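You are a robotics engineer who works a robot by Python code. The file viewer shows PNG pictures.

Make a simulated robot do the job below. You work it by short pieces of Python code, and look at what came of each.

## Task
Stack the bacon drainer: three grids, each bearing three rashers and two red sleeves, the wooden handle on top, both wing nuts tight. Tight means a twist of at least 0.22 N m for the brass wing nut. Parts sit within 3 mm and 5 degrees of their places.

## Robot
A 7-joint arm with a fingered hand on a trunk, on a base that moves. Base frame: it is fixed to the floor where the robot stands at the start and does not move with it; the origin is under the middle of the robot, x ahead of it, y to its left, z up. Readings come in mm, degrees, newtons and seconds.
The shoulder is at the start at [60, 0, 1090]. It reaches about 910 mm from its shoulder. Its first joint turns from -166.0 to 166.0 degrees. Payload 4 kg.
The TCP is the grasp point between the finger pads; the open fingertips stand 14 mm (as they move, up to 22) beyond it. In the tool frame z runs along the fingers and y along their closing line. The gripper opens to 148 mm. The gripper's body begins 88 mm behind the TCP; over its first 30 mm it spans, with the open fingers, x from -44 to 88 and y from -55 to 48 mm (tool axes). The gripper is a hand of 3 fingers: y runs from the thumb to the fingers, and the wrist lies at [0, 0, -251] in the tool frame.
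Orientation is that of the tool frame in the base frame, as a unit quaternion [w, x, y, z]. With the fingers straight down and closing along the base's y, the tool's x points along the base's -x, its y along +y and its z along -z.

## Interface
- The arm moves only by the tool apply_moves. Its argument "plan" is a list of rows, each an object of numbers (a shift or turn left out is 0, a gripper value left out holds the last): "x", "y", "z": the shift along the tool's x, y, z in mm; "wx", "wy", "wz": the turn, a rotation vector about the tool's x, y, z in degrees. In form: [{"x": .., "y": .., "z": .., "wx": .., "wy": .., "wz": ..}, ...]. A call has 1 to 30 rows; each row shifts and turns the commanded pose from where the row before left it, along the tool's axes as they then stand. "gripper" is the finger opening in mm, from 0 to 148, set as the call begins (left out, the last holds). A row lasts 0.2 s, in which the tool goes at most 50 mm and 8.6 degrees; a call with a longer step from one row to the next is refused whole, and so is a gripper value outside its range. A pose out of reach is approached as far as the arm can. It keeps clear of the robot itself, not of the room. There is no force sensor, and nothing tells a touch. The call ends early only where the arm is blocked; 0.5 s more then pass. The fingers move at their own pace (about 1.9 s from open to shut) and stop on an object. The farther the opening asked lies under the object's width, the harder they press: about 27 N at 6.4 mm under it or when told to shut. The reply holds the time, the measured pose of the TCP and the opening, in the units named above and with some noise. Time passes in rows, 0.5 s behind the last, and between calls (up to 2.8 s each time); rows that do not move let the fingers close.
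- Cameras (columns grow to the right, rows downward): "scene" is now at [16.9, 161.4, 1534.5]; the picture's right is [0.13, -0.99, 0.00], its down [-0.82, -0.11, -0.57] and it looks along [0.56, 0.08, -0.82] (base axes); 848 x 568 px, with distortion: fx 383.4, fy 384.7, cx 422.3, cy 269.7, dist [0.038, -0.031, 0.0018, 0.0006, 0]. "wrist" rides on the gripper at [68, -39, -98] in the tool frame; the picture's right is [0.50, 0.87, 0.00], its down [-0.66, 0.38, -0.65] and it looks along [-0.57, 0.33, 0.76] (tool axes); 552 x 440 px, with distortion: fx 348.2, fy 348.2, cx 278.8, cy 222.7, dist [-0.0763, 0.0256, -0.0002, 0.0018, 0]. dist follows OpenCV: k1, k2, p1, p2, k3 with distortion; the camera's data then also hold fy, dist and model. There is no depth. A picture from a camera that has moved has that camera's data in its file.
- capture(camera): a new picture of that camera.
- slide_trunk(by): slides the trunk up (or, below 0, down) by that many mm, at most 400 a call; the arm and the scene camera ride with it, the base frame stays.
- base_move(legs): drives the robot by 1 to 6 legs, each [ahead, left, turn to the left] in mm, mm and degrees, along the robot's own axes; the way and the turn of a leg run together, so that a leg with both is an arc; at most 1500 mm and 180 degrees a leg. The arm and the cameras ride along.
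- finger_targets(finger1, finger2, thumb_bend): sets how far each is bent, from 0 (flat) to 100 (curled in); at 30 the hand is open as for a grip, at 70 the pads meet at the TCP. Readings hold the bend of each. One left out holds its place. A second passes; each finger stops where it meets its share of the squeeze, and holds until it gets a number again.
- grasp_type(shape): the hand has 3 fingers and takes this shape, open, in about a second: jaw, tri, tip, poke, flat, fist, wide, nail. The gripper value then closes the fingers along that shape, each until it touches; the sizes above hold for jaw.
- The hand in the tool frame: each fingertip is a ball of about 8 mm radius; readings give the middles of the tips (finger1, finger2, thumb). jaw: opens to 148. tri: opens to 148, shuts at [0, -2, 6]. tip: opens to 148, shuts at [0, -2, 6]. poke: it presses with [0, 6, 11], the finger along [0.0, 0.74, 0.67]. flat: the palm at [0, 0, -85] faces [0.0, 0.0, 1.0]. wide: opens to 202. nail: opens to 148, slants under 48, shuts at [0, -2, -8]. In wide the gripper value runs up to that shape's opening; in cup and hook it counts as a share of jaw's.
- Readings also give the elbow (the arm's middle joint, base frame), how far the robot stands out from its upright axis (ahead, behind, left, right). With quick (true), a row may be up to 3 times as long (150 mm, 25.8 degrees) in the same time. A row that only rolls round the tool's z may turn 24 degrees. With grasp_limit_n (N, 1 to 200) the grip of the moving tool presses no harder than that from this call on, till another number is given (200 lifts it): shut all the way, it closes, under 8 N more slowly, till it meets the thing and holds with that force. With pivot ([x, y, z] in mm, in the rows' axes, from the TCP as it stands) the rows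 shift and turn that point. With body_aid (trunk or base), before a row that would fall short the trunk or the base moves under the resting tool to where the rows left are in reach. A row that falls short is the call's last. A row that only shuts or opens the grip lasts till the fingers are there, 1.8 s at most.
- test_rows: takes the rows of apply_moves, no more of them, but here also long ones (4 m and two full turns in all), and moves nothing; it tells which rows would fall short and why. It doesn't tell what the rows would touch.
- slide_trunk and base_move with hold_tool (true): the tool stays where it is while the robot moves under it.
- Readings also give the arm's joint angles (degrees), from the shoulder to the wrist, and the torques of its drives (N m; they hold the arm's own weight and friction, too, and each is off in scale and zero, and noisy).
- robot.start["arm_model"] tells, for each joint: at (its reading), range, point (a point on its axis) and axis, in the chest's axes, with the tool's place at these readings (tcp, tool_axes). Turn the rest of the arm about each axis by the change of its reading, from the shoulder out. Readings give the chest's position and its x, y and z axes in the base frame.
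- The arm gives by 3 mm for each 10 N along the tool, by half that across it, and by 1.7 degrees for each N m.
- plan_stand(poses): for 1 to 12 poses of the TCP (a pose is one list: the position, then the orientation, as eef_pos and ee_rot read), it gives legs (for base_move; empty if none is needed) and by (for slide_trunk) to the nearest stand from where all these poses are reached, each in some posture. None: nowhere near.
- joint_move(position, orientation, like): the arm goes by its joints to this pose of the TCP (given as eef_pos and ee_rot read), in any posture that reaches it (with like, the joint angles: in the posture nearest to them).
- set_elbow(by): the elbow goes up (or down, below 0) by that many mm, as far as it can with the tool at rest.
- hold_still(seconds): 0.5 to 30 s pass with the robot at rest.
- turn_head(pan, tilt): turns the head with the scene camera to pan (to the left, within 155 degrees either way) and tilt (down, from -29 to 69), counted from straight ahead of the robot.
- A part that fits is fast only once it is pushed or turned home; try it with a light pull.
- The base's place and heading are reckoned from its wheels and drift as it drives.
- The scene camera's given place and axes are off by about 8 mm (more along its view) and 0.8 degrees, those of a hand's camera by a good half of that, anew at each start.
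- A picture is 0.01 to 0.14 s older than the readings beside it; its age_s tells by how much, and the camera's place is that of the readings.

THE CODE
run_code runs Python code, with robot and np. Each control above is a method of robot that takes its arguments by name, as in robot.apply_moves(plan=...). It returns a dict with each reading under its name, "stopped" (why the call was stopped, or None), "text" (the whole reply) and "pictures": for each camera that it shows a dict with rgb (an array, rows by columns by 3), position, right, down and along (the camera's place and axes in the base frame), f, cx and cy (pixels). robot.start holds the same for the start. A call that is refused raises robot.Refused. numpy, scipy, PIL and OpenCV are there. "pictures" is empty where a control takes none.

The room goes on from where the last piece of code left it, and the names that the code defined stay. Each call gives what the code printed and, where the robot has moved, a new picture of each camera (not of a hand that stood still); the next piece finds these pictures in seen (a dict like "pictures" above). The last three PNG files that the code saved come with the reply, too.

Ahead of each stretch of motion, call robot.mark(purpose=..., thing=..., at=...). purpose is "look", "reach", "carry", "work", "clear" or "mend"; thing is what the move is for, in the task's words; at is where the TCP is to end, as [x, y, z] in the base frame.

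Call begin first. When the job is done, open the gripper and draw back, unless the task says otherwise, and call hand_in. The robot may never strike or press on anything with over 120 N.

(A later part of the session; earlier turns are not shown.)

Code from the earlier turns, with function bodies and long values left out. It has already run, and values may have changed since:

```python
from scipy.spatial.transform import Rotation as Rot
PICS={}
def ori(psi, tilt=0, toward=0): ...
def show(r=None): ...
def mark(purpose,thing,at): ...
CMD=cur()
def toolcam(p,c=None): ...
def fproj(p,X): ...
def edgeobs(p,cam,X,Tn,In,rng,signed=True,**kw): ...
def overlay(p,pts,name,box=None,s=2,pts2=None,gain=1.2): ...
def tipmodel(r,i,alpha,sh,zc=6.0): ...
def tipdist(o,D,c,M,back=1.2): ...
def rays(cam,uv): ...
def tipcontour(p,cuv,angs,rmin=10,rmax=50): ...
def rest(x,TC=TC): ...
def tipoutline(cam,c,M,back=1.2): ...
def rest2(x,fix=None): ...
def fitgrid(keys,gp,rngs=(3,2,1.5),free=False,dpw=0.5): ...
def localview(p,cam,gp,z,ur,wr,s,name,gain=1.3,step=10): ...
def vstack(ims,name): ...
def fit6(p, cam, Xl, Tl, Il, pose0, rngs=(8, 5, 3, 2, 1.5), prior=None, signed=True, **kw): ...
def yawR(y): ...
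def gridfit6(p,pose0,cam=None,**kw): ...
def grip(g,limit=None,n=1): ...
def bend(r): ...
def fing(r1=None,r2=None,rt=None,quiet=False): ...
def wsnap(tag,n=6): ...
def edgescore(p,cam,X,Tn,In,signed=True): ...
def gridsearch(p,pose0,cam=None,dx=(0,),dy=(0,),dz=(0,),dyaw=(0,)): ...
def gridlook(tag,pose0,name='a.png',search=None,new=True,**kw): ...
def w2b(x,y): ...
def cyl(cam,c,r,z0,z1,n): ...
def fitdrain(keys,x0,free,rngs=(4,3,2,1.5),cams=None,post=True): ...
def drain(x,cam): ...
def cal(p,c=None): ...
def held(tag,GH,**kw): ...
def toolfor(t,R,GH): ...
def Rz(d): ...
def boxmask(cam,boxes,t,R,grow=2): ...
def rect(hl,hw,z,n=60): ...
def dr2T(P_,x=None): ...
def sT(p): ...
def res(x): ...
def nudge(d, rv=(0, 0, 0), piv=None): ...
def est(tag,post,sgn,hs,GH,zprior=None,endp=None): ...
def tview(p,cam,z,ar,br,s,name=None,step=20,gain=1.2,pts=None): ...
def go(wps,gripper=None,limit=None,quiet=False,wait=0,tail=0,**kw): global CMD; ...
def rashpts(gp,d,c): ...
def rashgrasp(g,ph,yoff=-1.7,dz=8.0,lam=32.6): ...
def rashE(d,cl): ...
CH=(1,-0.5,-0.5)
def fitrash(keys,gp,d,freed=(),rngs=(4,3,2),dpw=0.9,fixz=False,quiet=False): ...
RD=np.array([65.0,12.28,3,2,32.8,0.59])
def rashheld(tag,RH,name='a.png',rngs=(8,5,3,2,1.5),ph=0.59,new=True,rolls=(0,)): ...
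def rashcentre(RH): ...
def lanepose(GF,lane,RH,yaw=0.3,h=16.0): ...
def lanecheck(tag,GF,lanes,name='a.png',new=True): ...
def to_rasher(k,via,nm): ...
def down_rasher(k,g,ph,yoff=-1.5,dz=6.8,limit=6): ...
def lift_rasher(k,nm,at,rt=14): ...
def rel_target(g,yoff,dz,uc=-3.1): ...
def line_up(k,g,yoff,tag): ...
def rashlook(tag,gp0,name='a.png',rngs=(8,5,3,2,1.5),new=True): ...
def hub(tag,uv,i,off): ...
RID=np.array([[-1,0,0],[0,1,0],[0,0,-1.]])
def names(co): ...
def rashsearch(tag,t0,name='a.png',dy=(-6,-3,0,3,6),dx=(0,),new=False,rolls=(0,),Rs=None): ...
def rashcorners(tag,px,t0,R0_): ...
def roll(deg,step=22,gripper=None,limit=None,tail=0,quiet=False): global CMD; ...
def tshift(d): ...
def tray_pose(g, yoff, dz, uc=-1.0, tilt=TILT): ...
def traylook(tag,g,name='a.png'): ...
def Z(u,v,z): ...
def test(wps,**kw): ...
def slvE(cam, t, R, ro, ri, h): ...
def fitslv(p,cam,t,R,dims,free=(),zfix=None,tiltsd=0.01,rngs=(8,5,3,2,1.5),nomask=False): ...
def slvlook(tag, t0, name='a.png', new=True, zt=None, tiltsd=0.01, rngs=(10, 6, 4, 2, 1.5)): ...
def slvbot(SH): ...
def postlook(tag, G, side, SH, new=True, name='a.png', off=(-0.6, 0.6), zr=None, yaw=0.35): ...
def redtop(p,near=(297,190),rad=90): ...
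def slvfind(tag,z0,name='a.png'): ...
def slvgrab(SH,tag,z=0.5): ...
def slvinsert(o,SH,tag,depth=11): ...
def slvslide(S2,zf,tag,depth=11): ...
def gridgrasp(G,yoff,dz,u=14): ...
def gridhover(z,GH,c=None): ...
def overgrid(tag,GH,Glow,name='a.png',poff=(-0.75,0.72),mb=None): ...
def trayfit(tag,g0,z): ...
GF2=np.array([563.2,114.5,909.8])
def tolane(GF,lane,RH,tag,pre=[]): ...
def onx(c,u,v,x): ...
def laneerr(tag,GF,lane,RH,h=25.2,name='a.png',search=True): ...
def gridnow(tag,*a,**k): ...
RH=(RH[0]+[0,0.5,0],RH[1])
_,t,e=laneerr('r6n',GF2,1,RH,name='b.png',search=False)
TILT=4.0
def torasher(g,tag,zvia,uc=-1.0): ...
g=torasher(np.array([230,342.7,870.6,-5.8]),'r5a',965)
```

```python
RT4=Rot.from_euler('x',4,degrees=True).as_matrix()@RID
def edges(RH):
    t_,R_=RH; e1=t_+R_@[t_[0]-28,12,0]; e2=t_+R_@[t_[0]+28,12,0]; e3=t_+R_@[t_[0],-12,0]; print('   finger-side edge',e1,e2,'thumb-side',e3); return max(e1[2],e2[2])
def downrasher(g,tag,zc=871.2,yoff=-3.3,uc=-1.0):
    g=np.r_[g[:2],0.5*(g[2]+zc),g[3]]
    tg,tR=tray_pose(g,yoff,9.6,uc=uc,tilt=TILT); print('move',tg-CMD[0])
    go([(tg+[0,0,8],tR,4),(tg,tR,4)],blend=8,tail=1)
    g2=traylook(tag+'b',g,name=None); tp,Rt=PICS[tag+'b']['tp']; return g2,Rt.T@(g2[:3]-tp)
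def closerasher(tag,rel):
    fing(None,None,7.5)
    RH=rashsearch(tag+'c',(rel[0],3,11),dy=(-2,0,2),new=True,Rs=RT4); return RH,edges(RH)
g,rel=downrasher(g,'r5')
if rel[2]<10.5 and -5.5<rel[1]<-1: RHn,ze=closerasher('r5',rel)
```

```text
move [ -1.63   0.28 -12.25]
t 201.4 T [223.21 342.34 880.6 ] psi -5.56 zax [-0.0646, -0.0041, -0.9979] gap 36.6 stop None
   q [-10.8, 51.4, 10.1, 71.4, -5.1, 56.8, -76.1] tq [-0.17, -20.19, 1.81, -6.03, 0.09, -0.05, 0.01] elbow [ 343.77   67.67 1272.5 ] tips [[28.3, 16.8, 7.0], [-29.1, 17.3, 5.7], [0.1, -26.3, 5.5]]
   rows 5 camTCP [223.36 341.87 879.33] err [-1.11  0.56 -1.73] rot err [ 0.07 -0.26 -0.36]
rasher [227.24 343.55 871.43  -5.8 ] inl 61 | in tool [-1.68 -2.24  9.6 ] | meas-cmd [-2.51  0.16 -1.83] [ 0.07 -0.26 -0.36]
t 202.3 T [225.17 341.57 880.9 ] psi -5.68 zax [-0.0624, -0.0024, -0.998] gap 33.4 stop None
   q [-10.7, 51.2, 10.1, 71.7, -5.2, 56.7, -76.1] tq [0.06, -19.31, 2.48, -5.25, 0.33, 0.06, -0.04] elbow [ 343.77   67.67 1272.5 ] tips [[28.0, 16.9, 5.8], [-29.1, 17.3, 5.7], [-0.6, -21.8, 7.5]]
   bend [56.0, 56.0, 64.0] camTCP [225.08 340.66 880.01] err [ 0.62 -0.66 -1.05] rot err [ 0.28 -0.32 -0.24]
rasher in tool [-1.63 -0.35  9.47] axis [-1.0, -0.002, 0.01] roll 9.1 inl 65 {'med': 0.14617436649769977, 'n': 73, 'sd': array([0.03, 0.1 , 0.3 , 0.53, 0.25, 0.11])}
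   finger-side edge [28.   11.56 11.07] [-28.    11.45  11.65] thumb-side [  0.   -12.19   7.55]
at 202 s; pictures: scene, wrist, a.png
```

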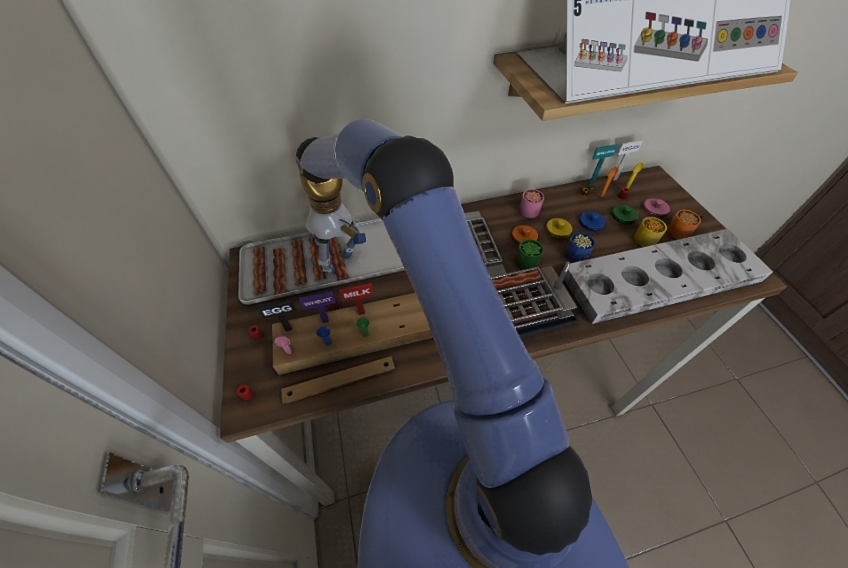

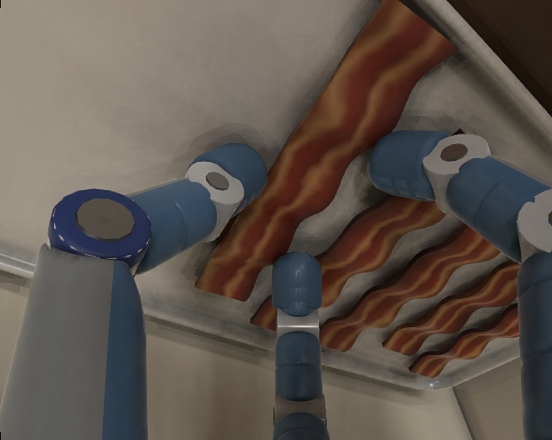

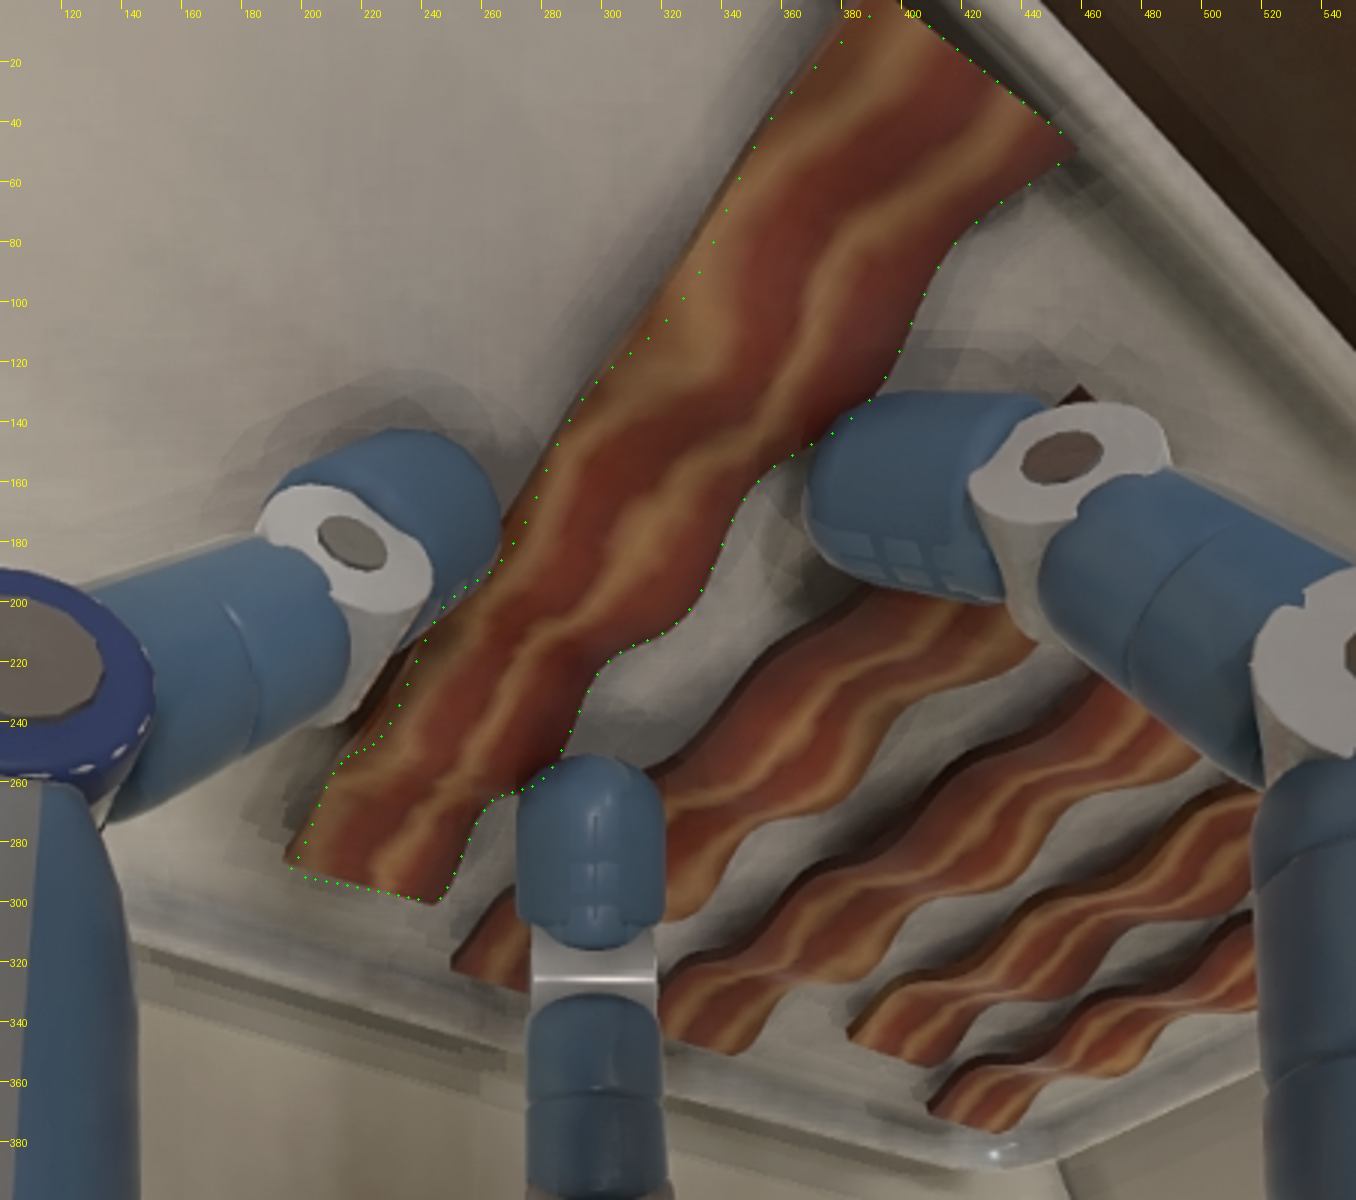

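```python
RHn,ze=closerasher('r5x',rel)
```

```text
t 203.2 T [225.19 341.98 883.  ] psi -5.68 zax [-0.0626, -0.0044, -0.998] gap 31.7 stop None
   q [-10.8, 51.1, 10.0, 71.7, -5.2, 56.9, -76.1] tq [-0.65, -17.82, 3.0, -4.98, 0.56, -0.12, -0.01] elbow [ 344.73   68.85 1273.6 ] tips [[28.0, 16.9, 5.8], [-29.1, 17.3, 5.7], [0.0, -20.1, 7.3]]
   bend [56.0, 56.0, 66.0] camTCP [225.18 342.08 881.96] err [0.72 0.76 0.89] rot err [ 0.32 -0.43 -0.3 ]
rasher in tool [-1.57  0.88 11.47] axis [-1.0, -0.001, 0.006] roll 4.6 inl 57 {'med': 0.2105752406797713, 'n': 79, 'sd': array([0.03, 0.12, 0.29, 0.45, 0.27, 0.13])}
   finger-side edge [28.   12.86 12.26] [-28.    12.82  12.57] thumb-side [  0.   -11.09  10.51]
at 203 s; pictures: scene, wrist, a.png
```

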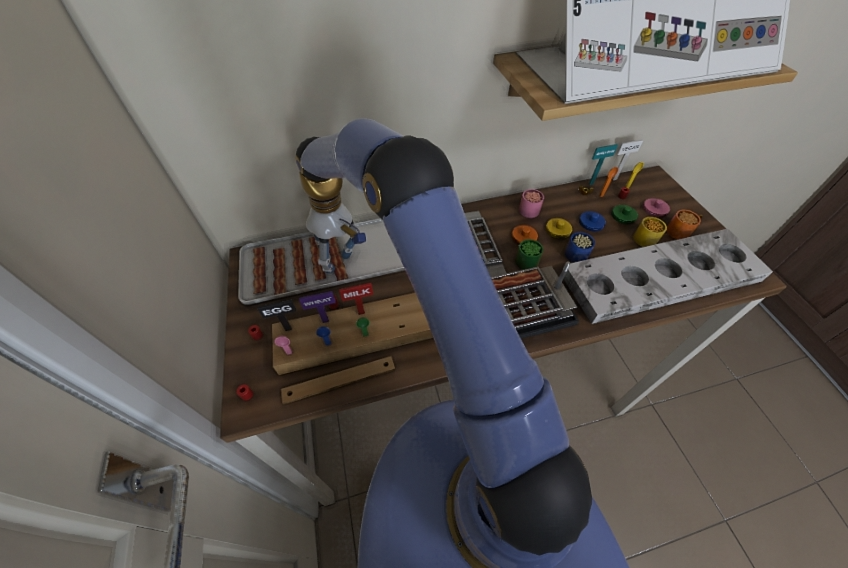

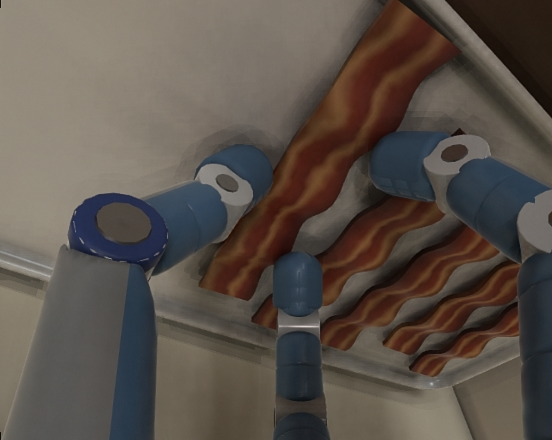

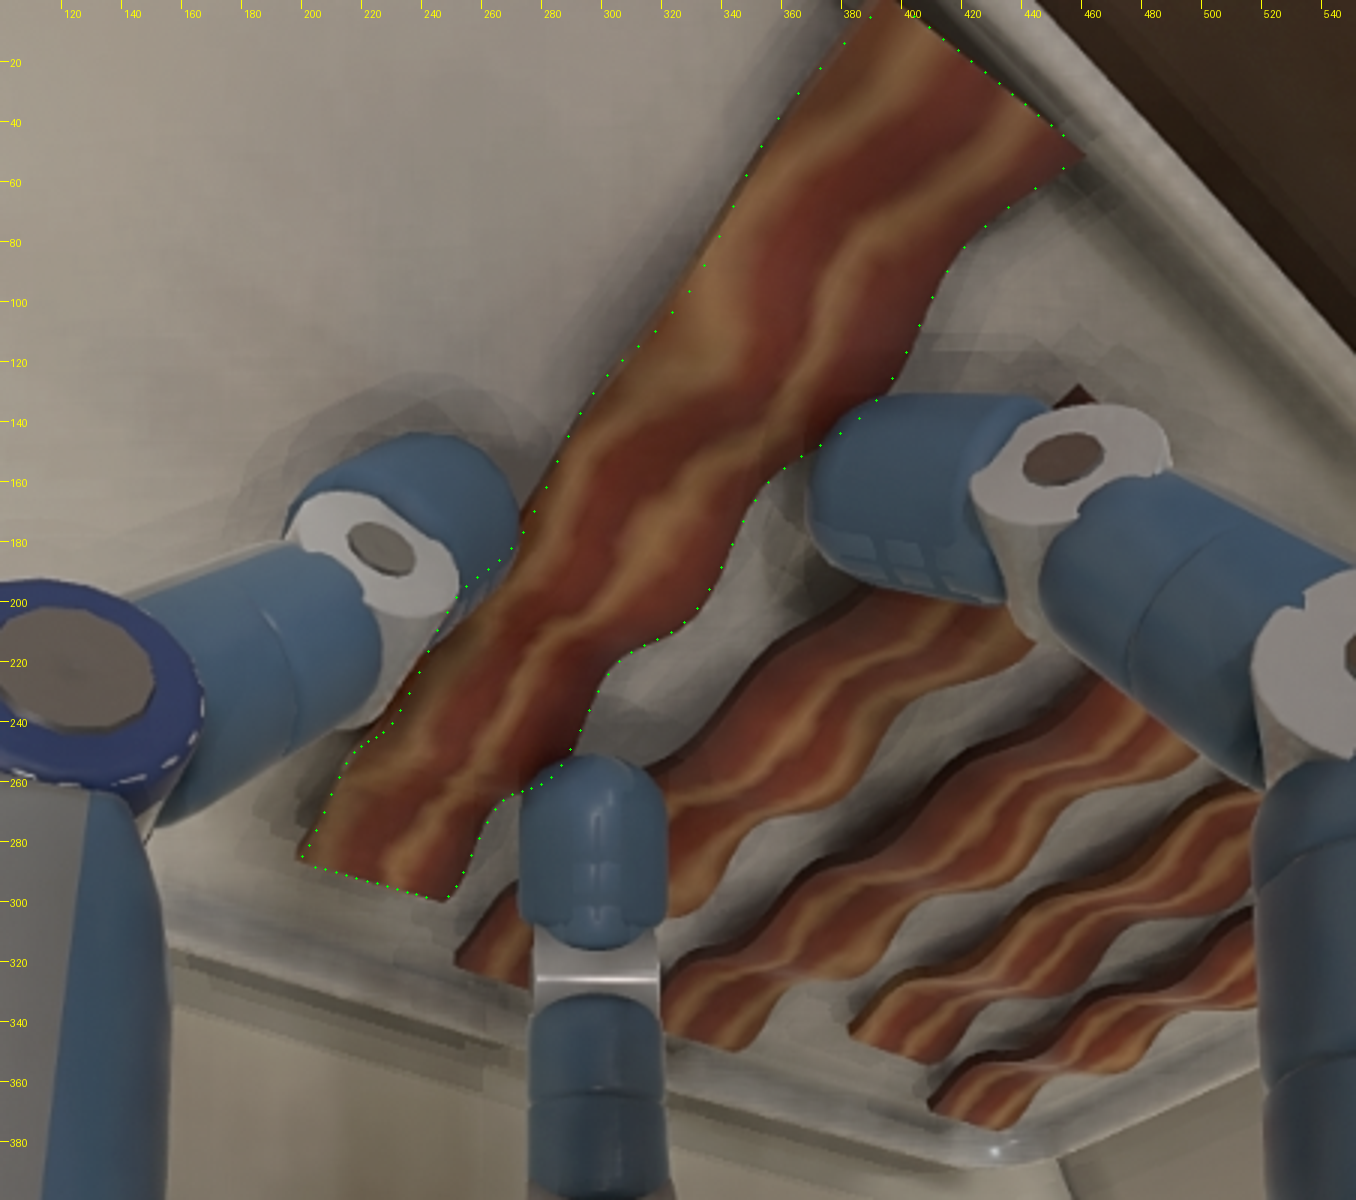

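```python
def liftrasher(tag,RH):
    go([(CMD[0]+[0,0,9],CMD[1],4),(CMD[0]+[22,0,24],CMD[1],10)],blend=15,tail=1)
    RH=rashsearch(tag,RH[0]+[0,5,0],dy=(-3,0,3),new=True,Rs=RH[1],rolls=(0,10)); return RH,edges(RH)
mark('carry','rasher',(561,110,935))
RH,ze=liftrasher('r5d',RHn)
```

```text
t 204.9 T [244.79 343.22 904.4 ] psi -5.56 zax [-0.0666, -0.004, -0.9978] gap 31.3 stop None
   q [-8.3, 48.6, 10.5, 72.5, -4.8, 58.8, -78.3] tq [0.43, -21.31, 1.84, -6.4, 0.03, -0.01, 0.02] elbow [ 356.82   59.87 1286.1 ] tips [[28.1, 18.8, 6.6], [-28.2, 18.6, 5.4], [0.5, -18.0, 11.1]]
   rows 7 camTCP [246.75 342.14 903.83] err [ 0.29  0.82 -1.23] rot err [ 0.18 -0.16 -0.26]
rasher in tool [-1.63  1.74 13.57] axis [-1.0, -0.01, 0.002] roll 1.0 inl 57 {'med': 0.21950406069138576, 'n': 79, 'sd': array([0.03, 0.13, 0.27, 0.42, 0.26, 0.12])}
   finger-side edge [27.88 14.02 13.71] [-28.11  13.48  13.85] thumb-side [  0.12 -10.24  13.36]
at 205 s; pictures: scene, wrist, a.png
```

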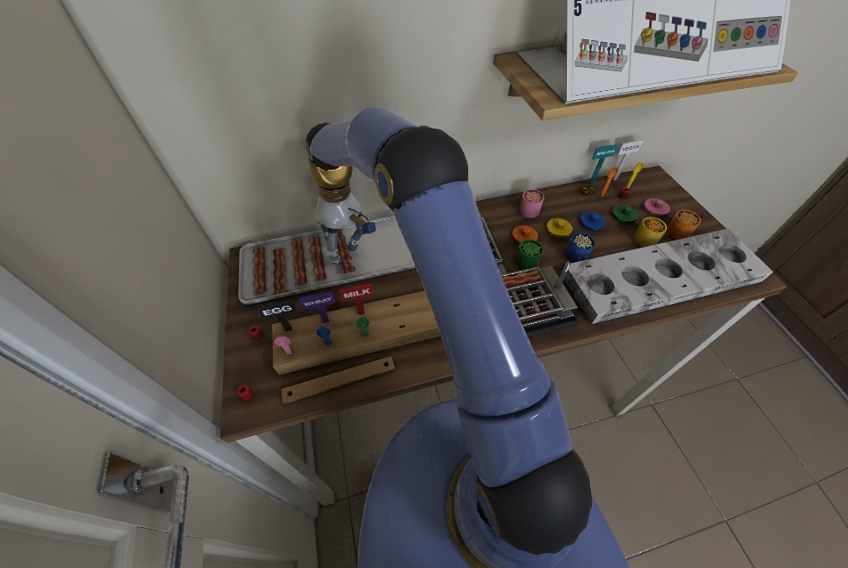

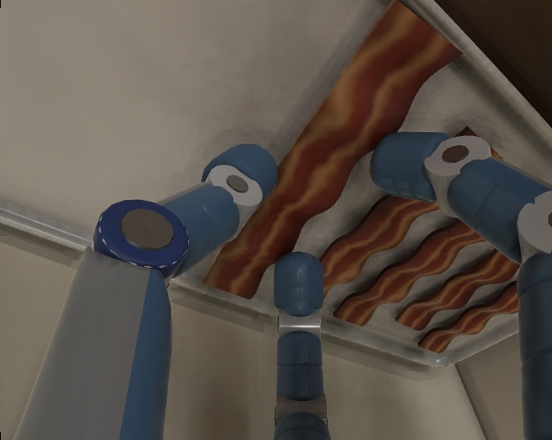

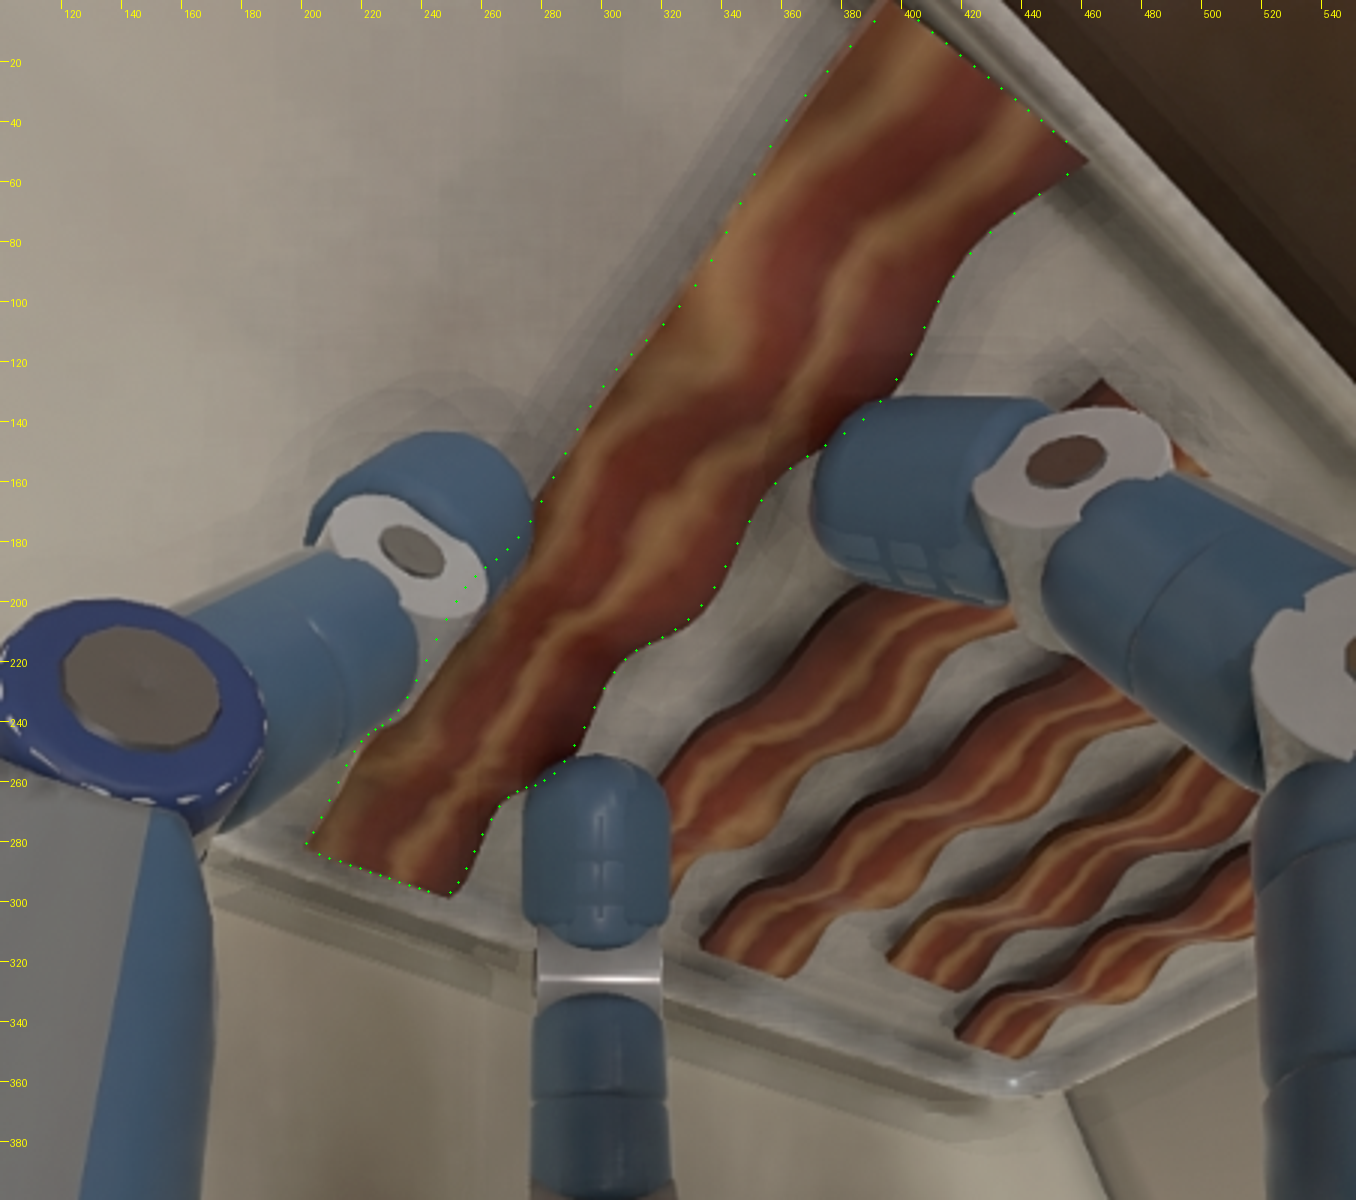

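```python
def rashE(d,cl):
    hl,hw,A,t,lam,ph=d; u=np.linspace(-hl+2,hl-2,48); k=2*np.pi/lam; E=[]
    for s in(-1,1):
        z=A*(np.cos(k*u+s*ph)-1)-(t if s<0 else 0); dz=-A*k*np.sin(k*u+s*ph)
        E.append(np.c_[u,np.full_like(u,s*hw),z,np.ones_like(u),0*u,dz,0*u,np.full_like(u,-s),0*u])
        w=np.linspace(-hw+2,hw-2,12); ze=A*(np.cos(k*s*hl+ph*w/hw)-1)
        E.append(np.c_[np.full_like(w,s*hl),w,ze,0*w,1+0*w,-A*ph/hw*np.sin(k*s*hl+ph*w/hw),-s+0*w,0*w,0*w])
    return np.vstack(E)
for k_ in ['r7a','r7b','r5a','r5b','r8d']:
    p=PICS[k_]; tp,Rt=p['tp']
    g0={'r7':[313.15,359.3,870.4,0.43],'r5':[228.4,343,871.5,-5.85],'r8':[407.5,360.9,870.66,2.03]}[k_[:2]]
    if k_[2]=='b': g0[0]-=1.2
    g1,d,c,O_=fitrash((k_,),g0,RD,(1,2,3,4,5),rngs=(4,3,2,1.5)); print('   in tool',Rt.T@(g1[:3]-tp))
overlay(p,rashpts(g1,d,c[0]),'a.png',(100,0,552,340),3)
```

```text
rasher [312.23 359.31 870.18   0.59] dims [65.   11.86  3.66  0.55 33.04  0.54] dp [0. 0. 0.] med 0.16 89 sd [0.19 0.04 0.13 0.06 0.2  0.1  1.11 0.13 0.03]
   in tool [-1.45 -1.68 22.68]
rasher [309.7  359.46 870.9    0.47] dims [65.   10.94  3.56  8.74 33.07  0.53] dp [-0.  0. -0.] med 0.19 87 sd [0.16 0.03 0.12 0.07 0.18 0.11 0.78 0.13 0.03]
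   in tool [-1.13 -0.12 10.28]
rasher [227.14 342.87 871.29  -5.84] dims [65.   11.57  3.67  6.35 32.89  0.54] dp [-0.  0. -0.] med 0.20 89 sd [0.15 0.04 0.12 0.07 0.15 0.11 0.84 0.15 0.03]
   in tool [-1.46 -1.33 22.07]
rasher [225.74 343.4  871.17  -5.82] dims [65.   11.51  3.6   3.41 33.08  0.49] dp [ 0.  0. -0.] med 0.23 89 sd [0.12 0.04 0.12 0.07 0.13 0.12 0.63 0.13 0.04]
   in tool [-1.69 -0.74  9.96]
rasher [406.55 360.97 870.5    2.27] dims [65.   11.66  3.92  2.86 33.15  0.52] dp [-0.  0. -0.] med 0.19 93 sd [0.19 0.04 0.14 0.06 0.19 0.12 1.48 0.14 0.04]
   in tool [-4.95 -1.27 20.66]
at 205 s; pictures: a.png
```

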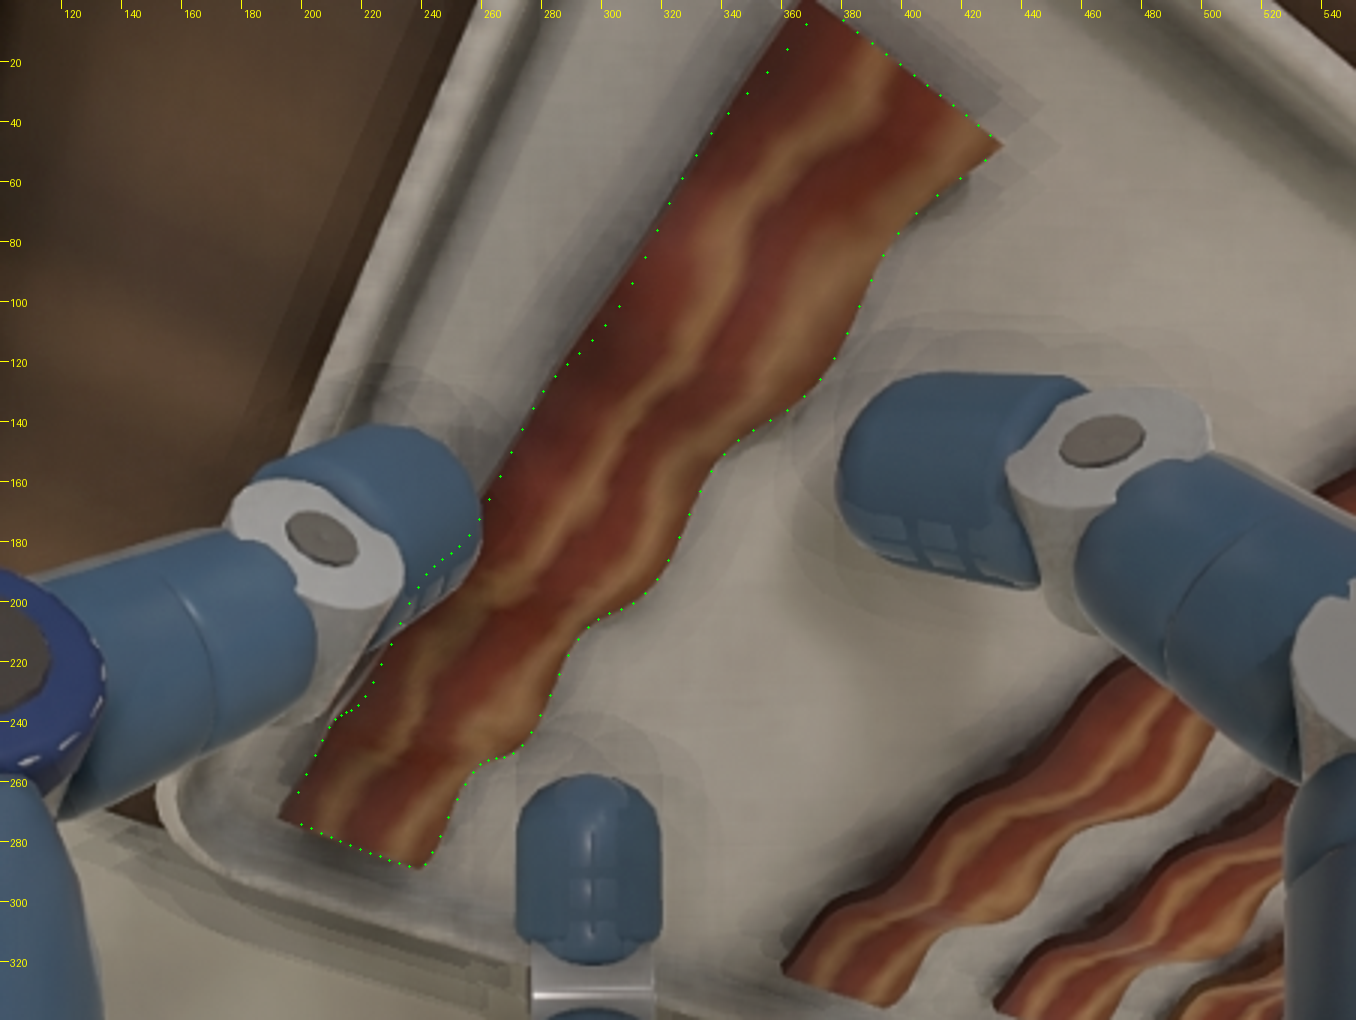

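```python
import inspect
print(RH, RD, TILT, CMD, GF2)
RH5=rashheld('h5x',RH,name='a.png',rngs=(4,3,2,1.5)); edges(RH5)
show()
```

```text
(array([-1.63,  1.74, 13.57]), array([[-1.  , -0.01, -0.  ],
       [-0.01,  1.  ,  0.02],
       [ 0.  ,  0.02, -1.  ]])) [65.   12.28  3.    2.   32.8   0.59] 4.0 (array([246.46, 341.32, 905.06]), array([[ 0.1 , -0.99, -0.07],
       [-0.99, -0.1 , -0.01],
       [ 0.  ,  0.07, -1.  ]])) [563.2 114.5 909.8]
rasher in tool [-1.65  2.99 13.99] axis [-1.0, -0.005, 0.003] roll 5.0 inl 58 {'med': 0.27136586715396155, 'n': 74, 'sd': array([0.04, 0.16, 0.4 , 0.88, 0.39, 0.18])}
   finger-side edge [27.94 15.1  14.96] [-28.06  14.8   15.11] thumb-side [ 0.06 -8.96 12.94]
t 204.9 T [244.79 343.22 904.4 ] psi -5.56 zax [-0.0666, -0.004, -0.9978] gap 31.3 stop None
   q [-8.3, 48.6, 10.5, 72.5, -4.8, 58.8, -78.3] tq [0.43, -21.31, 1.84, -6.4, 0.03, -0.01, 0.02] elbow [ 356.82   59.87 1286.1 ] tips [[28.1, 18.8, 6.6], [-28.2, 18.6, 5.4], [0.5, -18.0, 11.1]]
at 205 s; pictures: a.png
```

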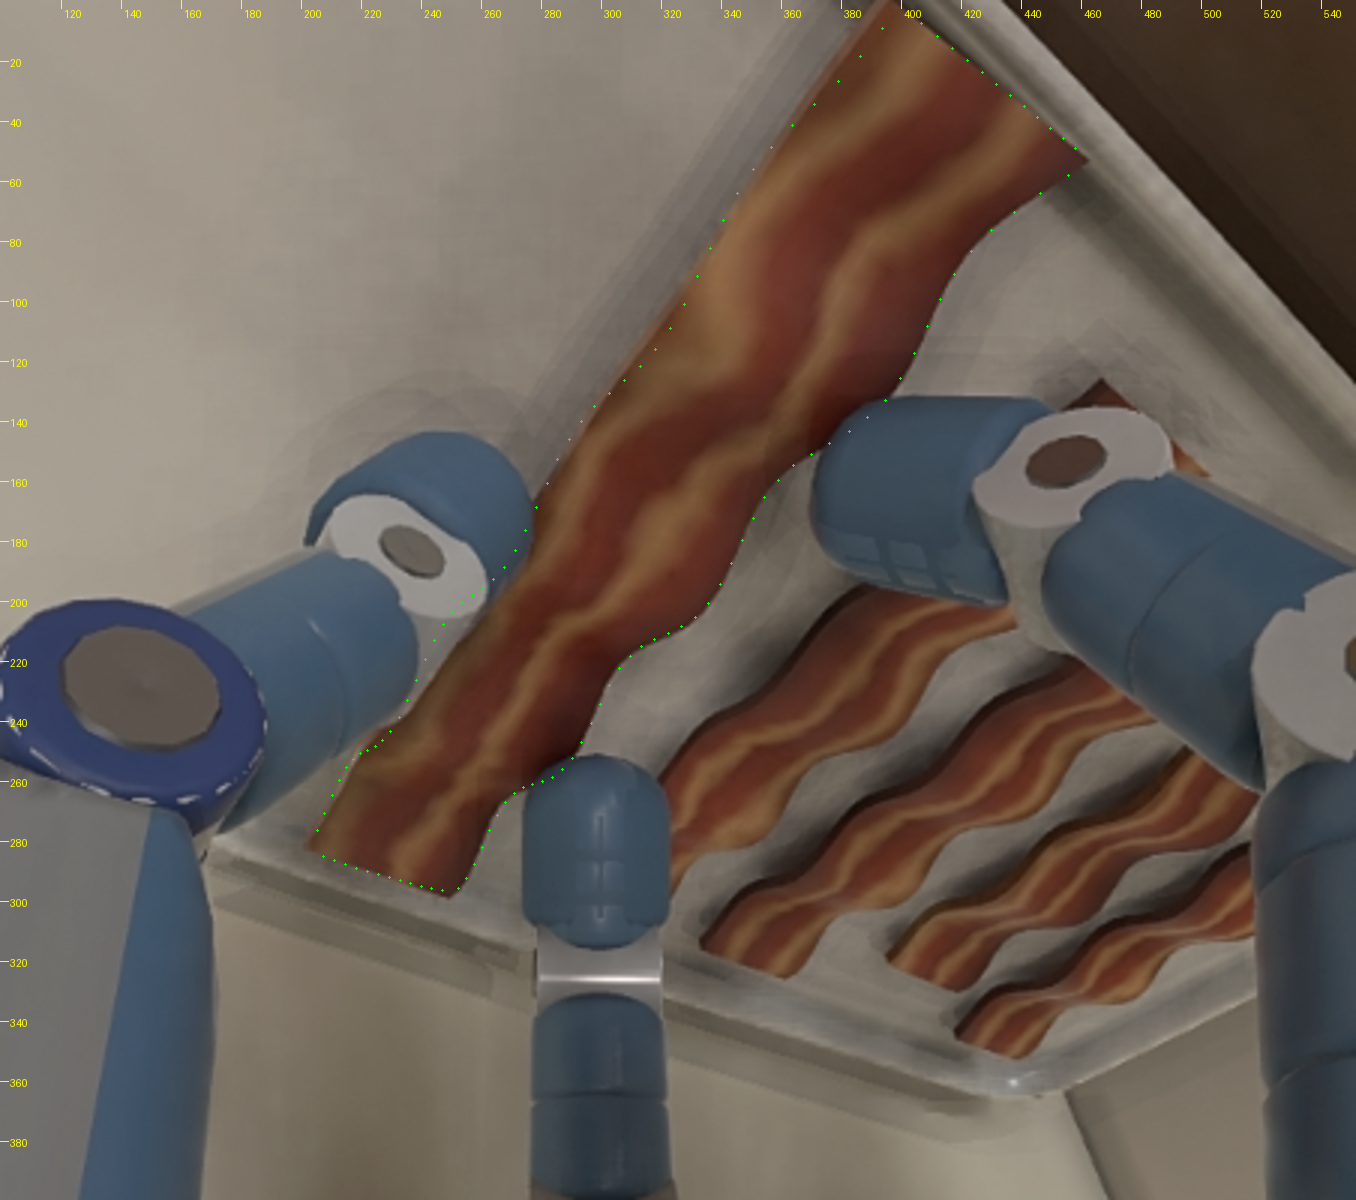

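```python
mark('carry','rasher',(563,115,935))
go([(np.array([380,335,918.]),ori(12,2,-90),30)],tail=1)
RH5b=rashheld('h5y',RH5,name='a.png',rngs=(4,3,2,1.5)); edges(RH5b)
```

```text
t 206.6 T [381.43 336.5  917.3 ] psi 12.22 zax [-0.0335, -0.0019, -0.9994] gap 31.3 stop None
   q [2.1, 43.2, 5.9, 79.5, -2.5, 57.5, -74.6] tq [-0.01, -19.29, 1.22, -6.9, -0.03, 0.03, 0.01] elbow [ 408.42   48.61 1310.6 ] tips [[28.1, 18.8, 6.6], [-29.0, 18.8, 6.3], [0.5, -18.0, 11.1]]
   rows 7 camTCP [381.23 336.49 916.42] err [ 1.23  1.49 -1.58] rot err [-0.04 -0.09 -0.25]
rasher in tool [-1.7   3.14 14.58] axis [-1.0, -0.005, -0.002] roll 4.0 inl 40 {'med': 0.2076328984471193, 'n': 59, 'sd': array([0.05, 0.16, 0.47, 1.03, 0.5 , 0.19])}
   finger-side edge [27.93 15.27 15.48] [-28.07  14.97  15.35] thumb-side [ 0.07 -8.82 13.75]
at 207 s; pictures: scene, wrist, a.png
```

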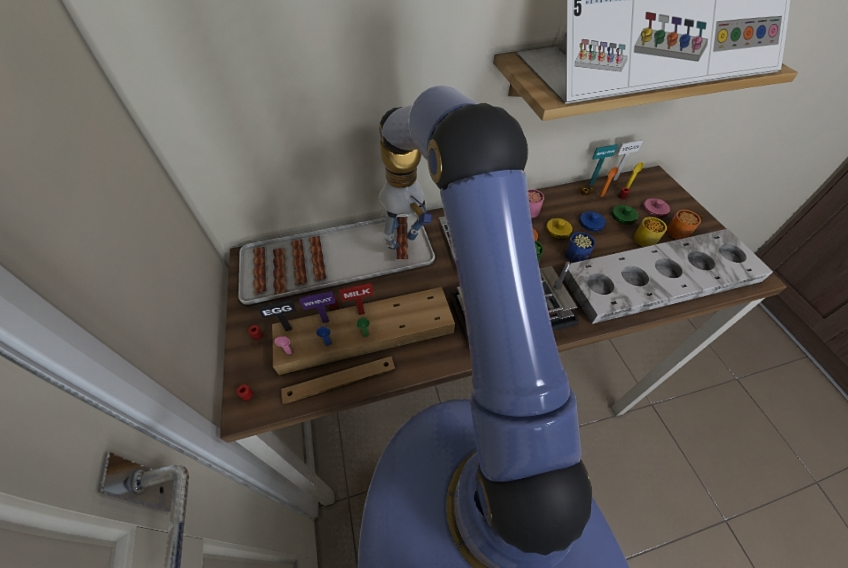

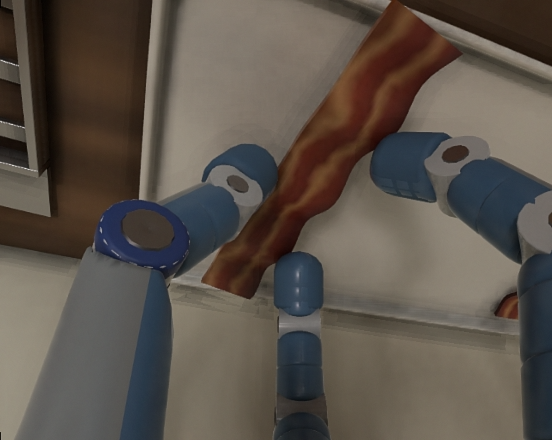

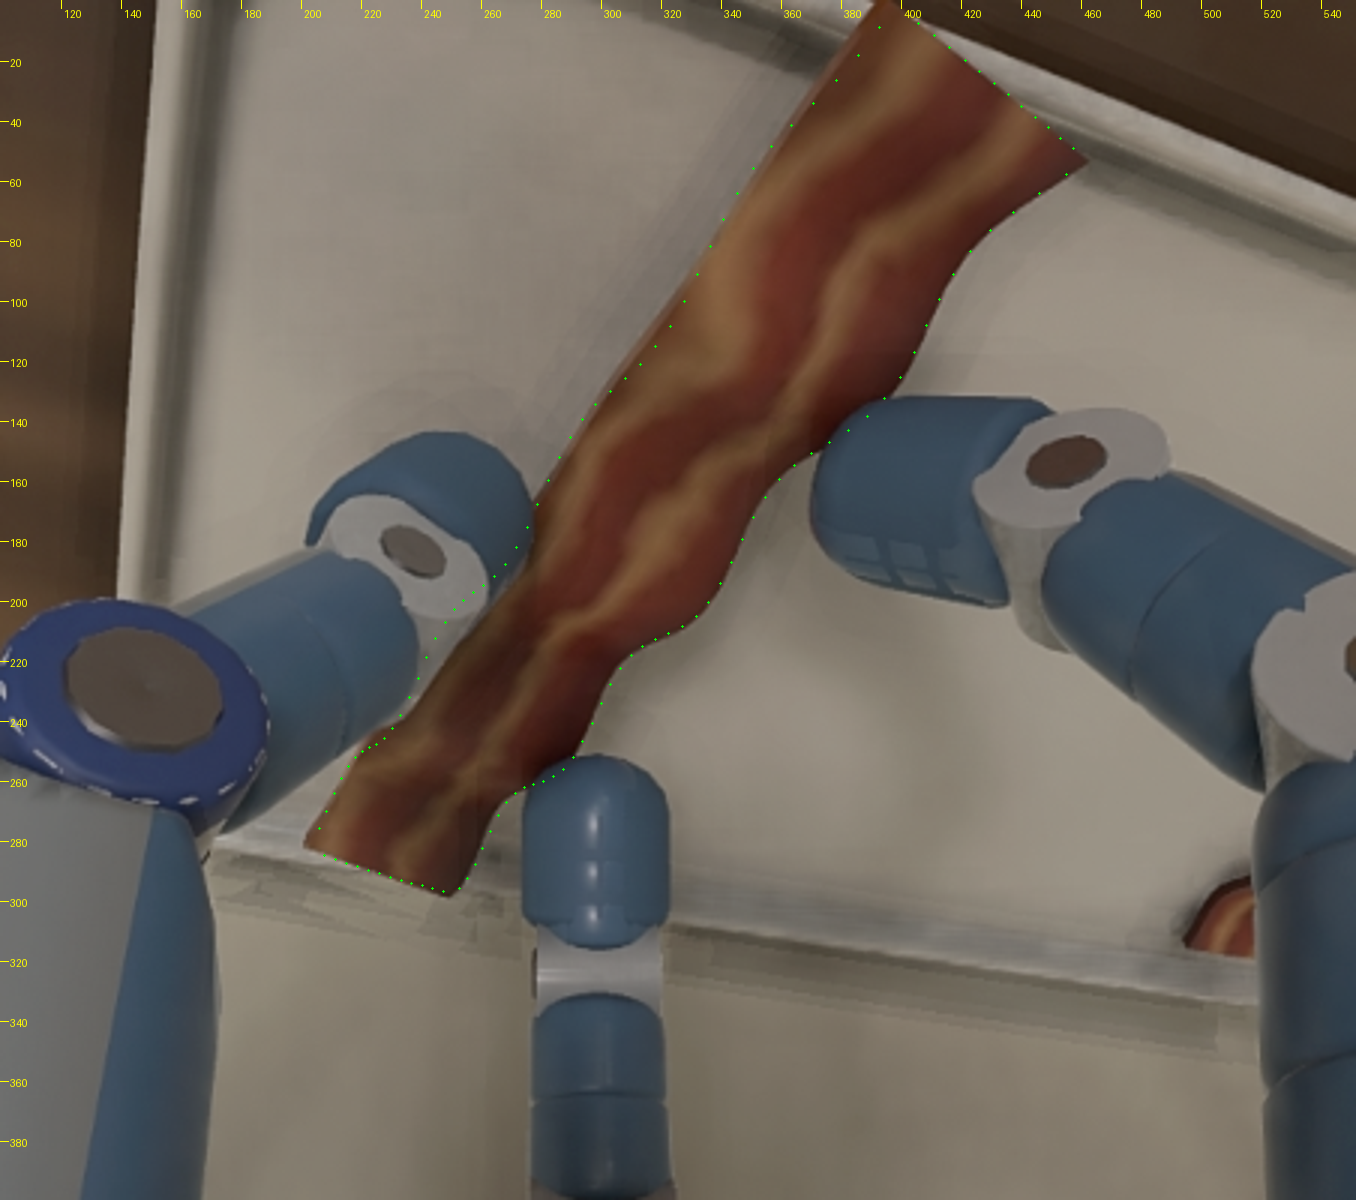

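```python
import cv2
def creep(t1,t2,boxes=((395,25,440,60),(345,75,385,115),(300,150,335,190),(262,205,290,240),(220,260,255,288))):
    A=PICS[t1]['rgb'].astype(np.float32); B=PICS[t2]['rgb'].astype(np.float32)
    f=lambda I: np.log(I[...,1]+5)-np.log(I[...,0]+5)
    a,b=cv2.GaussianBlur(f(A),(0,0),0.8),cv2.GaussianBlur(f(B),(0,0),0.8)
    for x0,y0,x1,y1 in boxes:
        m=np.zeros(a.shape,np.uint8); m[y0:y1,x0:x1]=1
        W=np.eye(2,3,dtype=np.float32)
        try:
            cc,W=cv2.findTransformECC(a,b,W,cv2.MOTION_TRANSLATION,(3,100,1e-6),m,1); print((x0,y0),W[:,2].round(2),'cc %.3f'%cc)
        except Exception as e: print('fail')
creep('h5x','h5y')
```

```text
(395, 25) [-0.37  0.62] cc 0.997
(345, 75) [ 0.1  -0.09] cc 0.997
(300, 150) [ 0.07 -0.39] cc 0.997
(262, 205) [-0.41 -0.41] cc 0.956
(220, 260) [-0.09 -0.97] cc 0.909
at 207 s; pictures: none, as the robot has not moved
```

```python
from PIL import Image
def side(tags,box,s,name):
    ims=[np.array(Image.fromarray(PICS[t]['rgb']).crop(box).resize(((box[2]-box[0])*s,(box[3]-box[1])*s),Image.BICUBIC)) for t in tags]
    Image.fromarray(np.clip(np.hstack(ims)*1.5,0,255).astype(np.uint8)).save(name)
side(['h5x','h5y'],(195,230,285,305),8,'a.png')
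side(['h5x','h5y'],(380,0,470,75),8,'b.png')
for t in ['h5x','h5y']:
    p=PICS[t]; cam=toolcam(p); E=rashE(np.array([65,11.8,3.6,2.5,33,0.53]),None)
    q,n,ok=edgeobs(p,cam,E[:,:3]@RH5[1].T+RH5[0],E[:,3:6]@RH5[1].T,E[:,6:]@RH5[1].T,3,True,chan=CH,minc=4)
    r=((q-fproj(cam,E[:,:3]@RH5[1].T+RH5[0]))*n).sum(1); r[~ok]=np.nan
    print(t,'end1',r[48:60].round(1),'end2',r[108:120].round(1)); print('   e1',r[:48].round(1)); print('   e2',r[60:108].round(1))
```

```text
h5x end1 [-0.   0.1  0.   0.   0.   0.1 -0.  -0.2  0.  -0.  -0.1 -0.1] end2 [ 0.   0.   0.   0.   0.  -0.  -0.2 -0.5 -0.6 -0.9 -1.2 -1.4]
   e1 [ nan  nan  nan  nan -1.   0.7  1.8  1.6  0.3 -1.4  nan  nan  nan  nan  nan  nan -2.1  0.4  1.4  2.3  1.4  0.5  nan  nan  nan  nan  nan  nan  nan  nan  nan
  nan  nan  nan  nan  nan -0.6  nan  nan  nan  nan -2.9 -2.3  0.6  0.6  0.3 -0.6 -2.3]
   e2 [-2.3 -2.4 -2.5 -2.6 -2.8 -2.8 -2.5 -2.4 -2.2 -2.   nan  nan  nan  nan -2.4 -2.6 -2.6 -2.4 -2.  -1.9 -1.8 -1.8 -1.4 -1.2 -1.2 -1.8 -2.2 -2.4 -2.3 -1.9 -1.1
 -1.1 -1.3  nan  nan  nan  nan  nan  nan -2.8 -2.5 -1.7 -0.7 -0.6 -0.7 -1.  -1.3 -0.9]
h5y end1 [0.6 0.6 0.4 0.4 0.4 0.5 0.4 0.3 0.2 0.3 0.2 0.1] end2 [ 0.7  0.6  0.5  0.5  0.5  0.2  0.1 -0.3 -0.5 -0.7  nan  nan]
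   e1 [ nan  nan  nan  nan -1.2  0.6  1.8  1.7  0.6 -1.5  nan  nan  nan  nan  nan  nan -0.3  0.7  1.9  1.4  1.   0.7 -1.8  nan  nan  nan  nan  nan  nan  nan  nan
  nan  nan  nan  nan -0.3 -0.2  nan  nan  nan  nan -2.6 -1.7 -0.2  0.3  0.2 -0.9 -2.6]
   e2 [ nan -2.3 -2.6  nan  nan  nan -2.7 -2.4 -2.3  nan  nan  nan  nan  nan  nan -2.5 -2.7 -2.3 -1.9 -1.6 -1.7 -1.5 -1.2 -1.1 -1.4 -1.9 -2.1 -2.1 -1.9  nan  nan
  nan  nan  nan  nan  nan  nan  nan  nan  nan  nan  nan  nan  nan  nan  nan  nan  nan]
at 207 s; pictures: a.png, b.png
```

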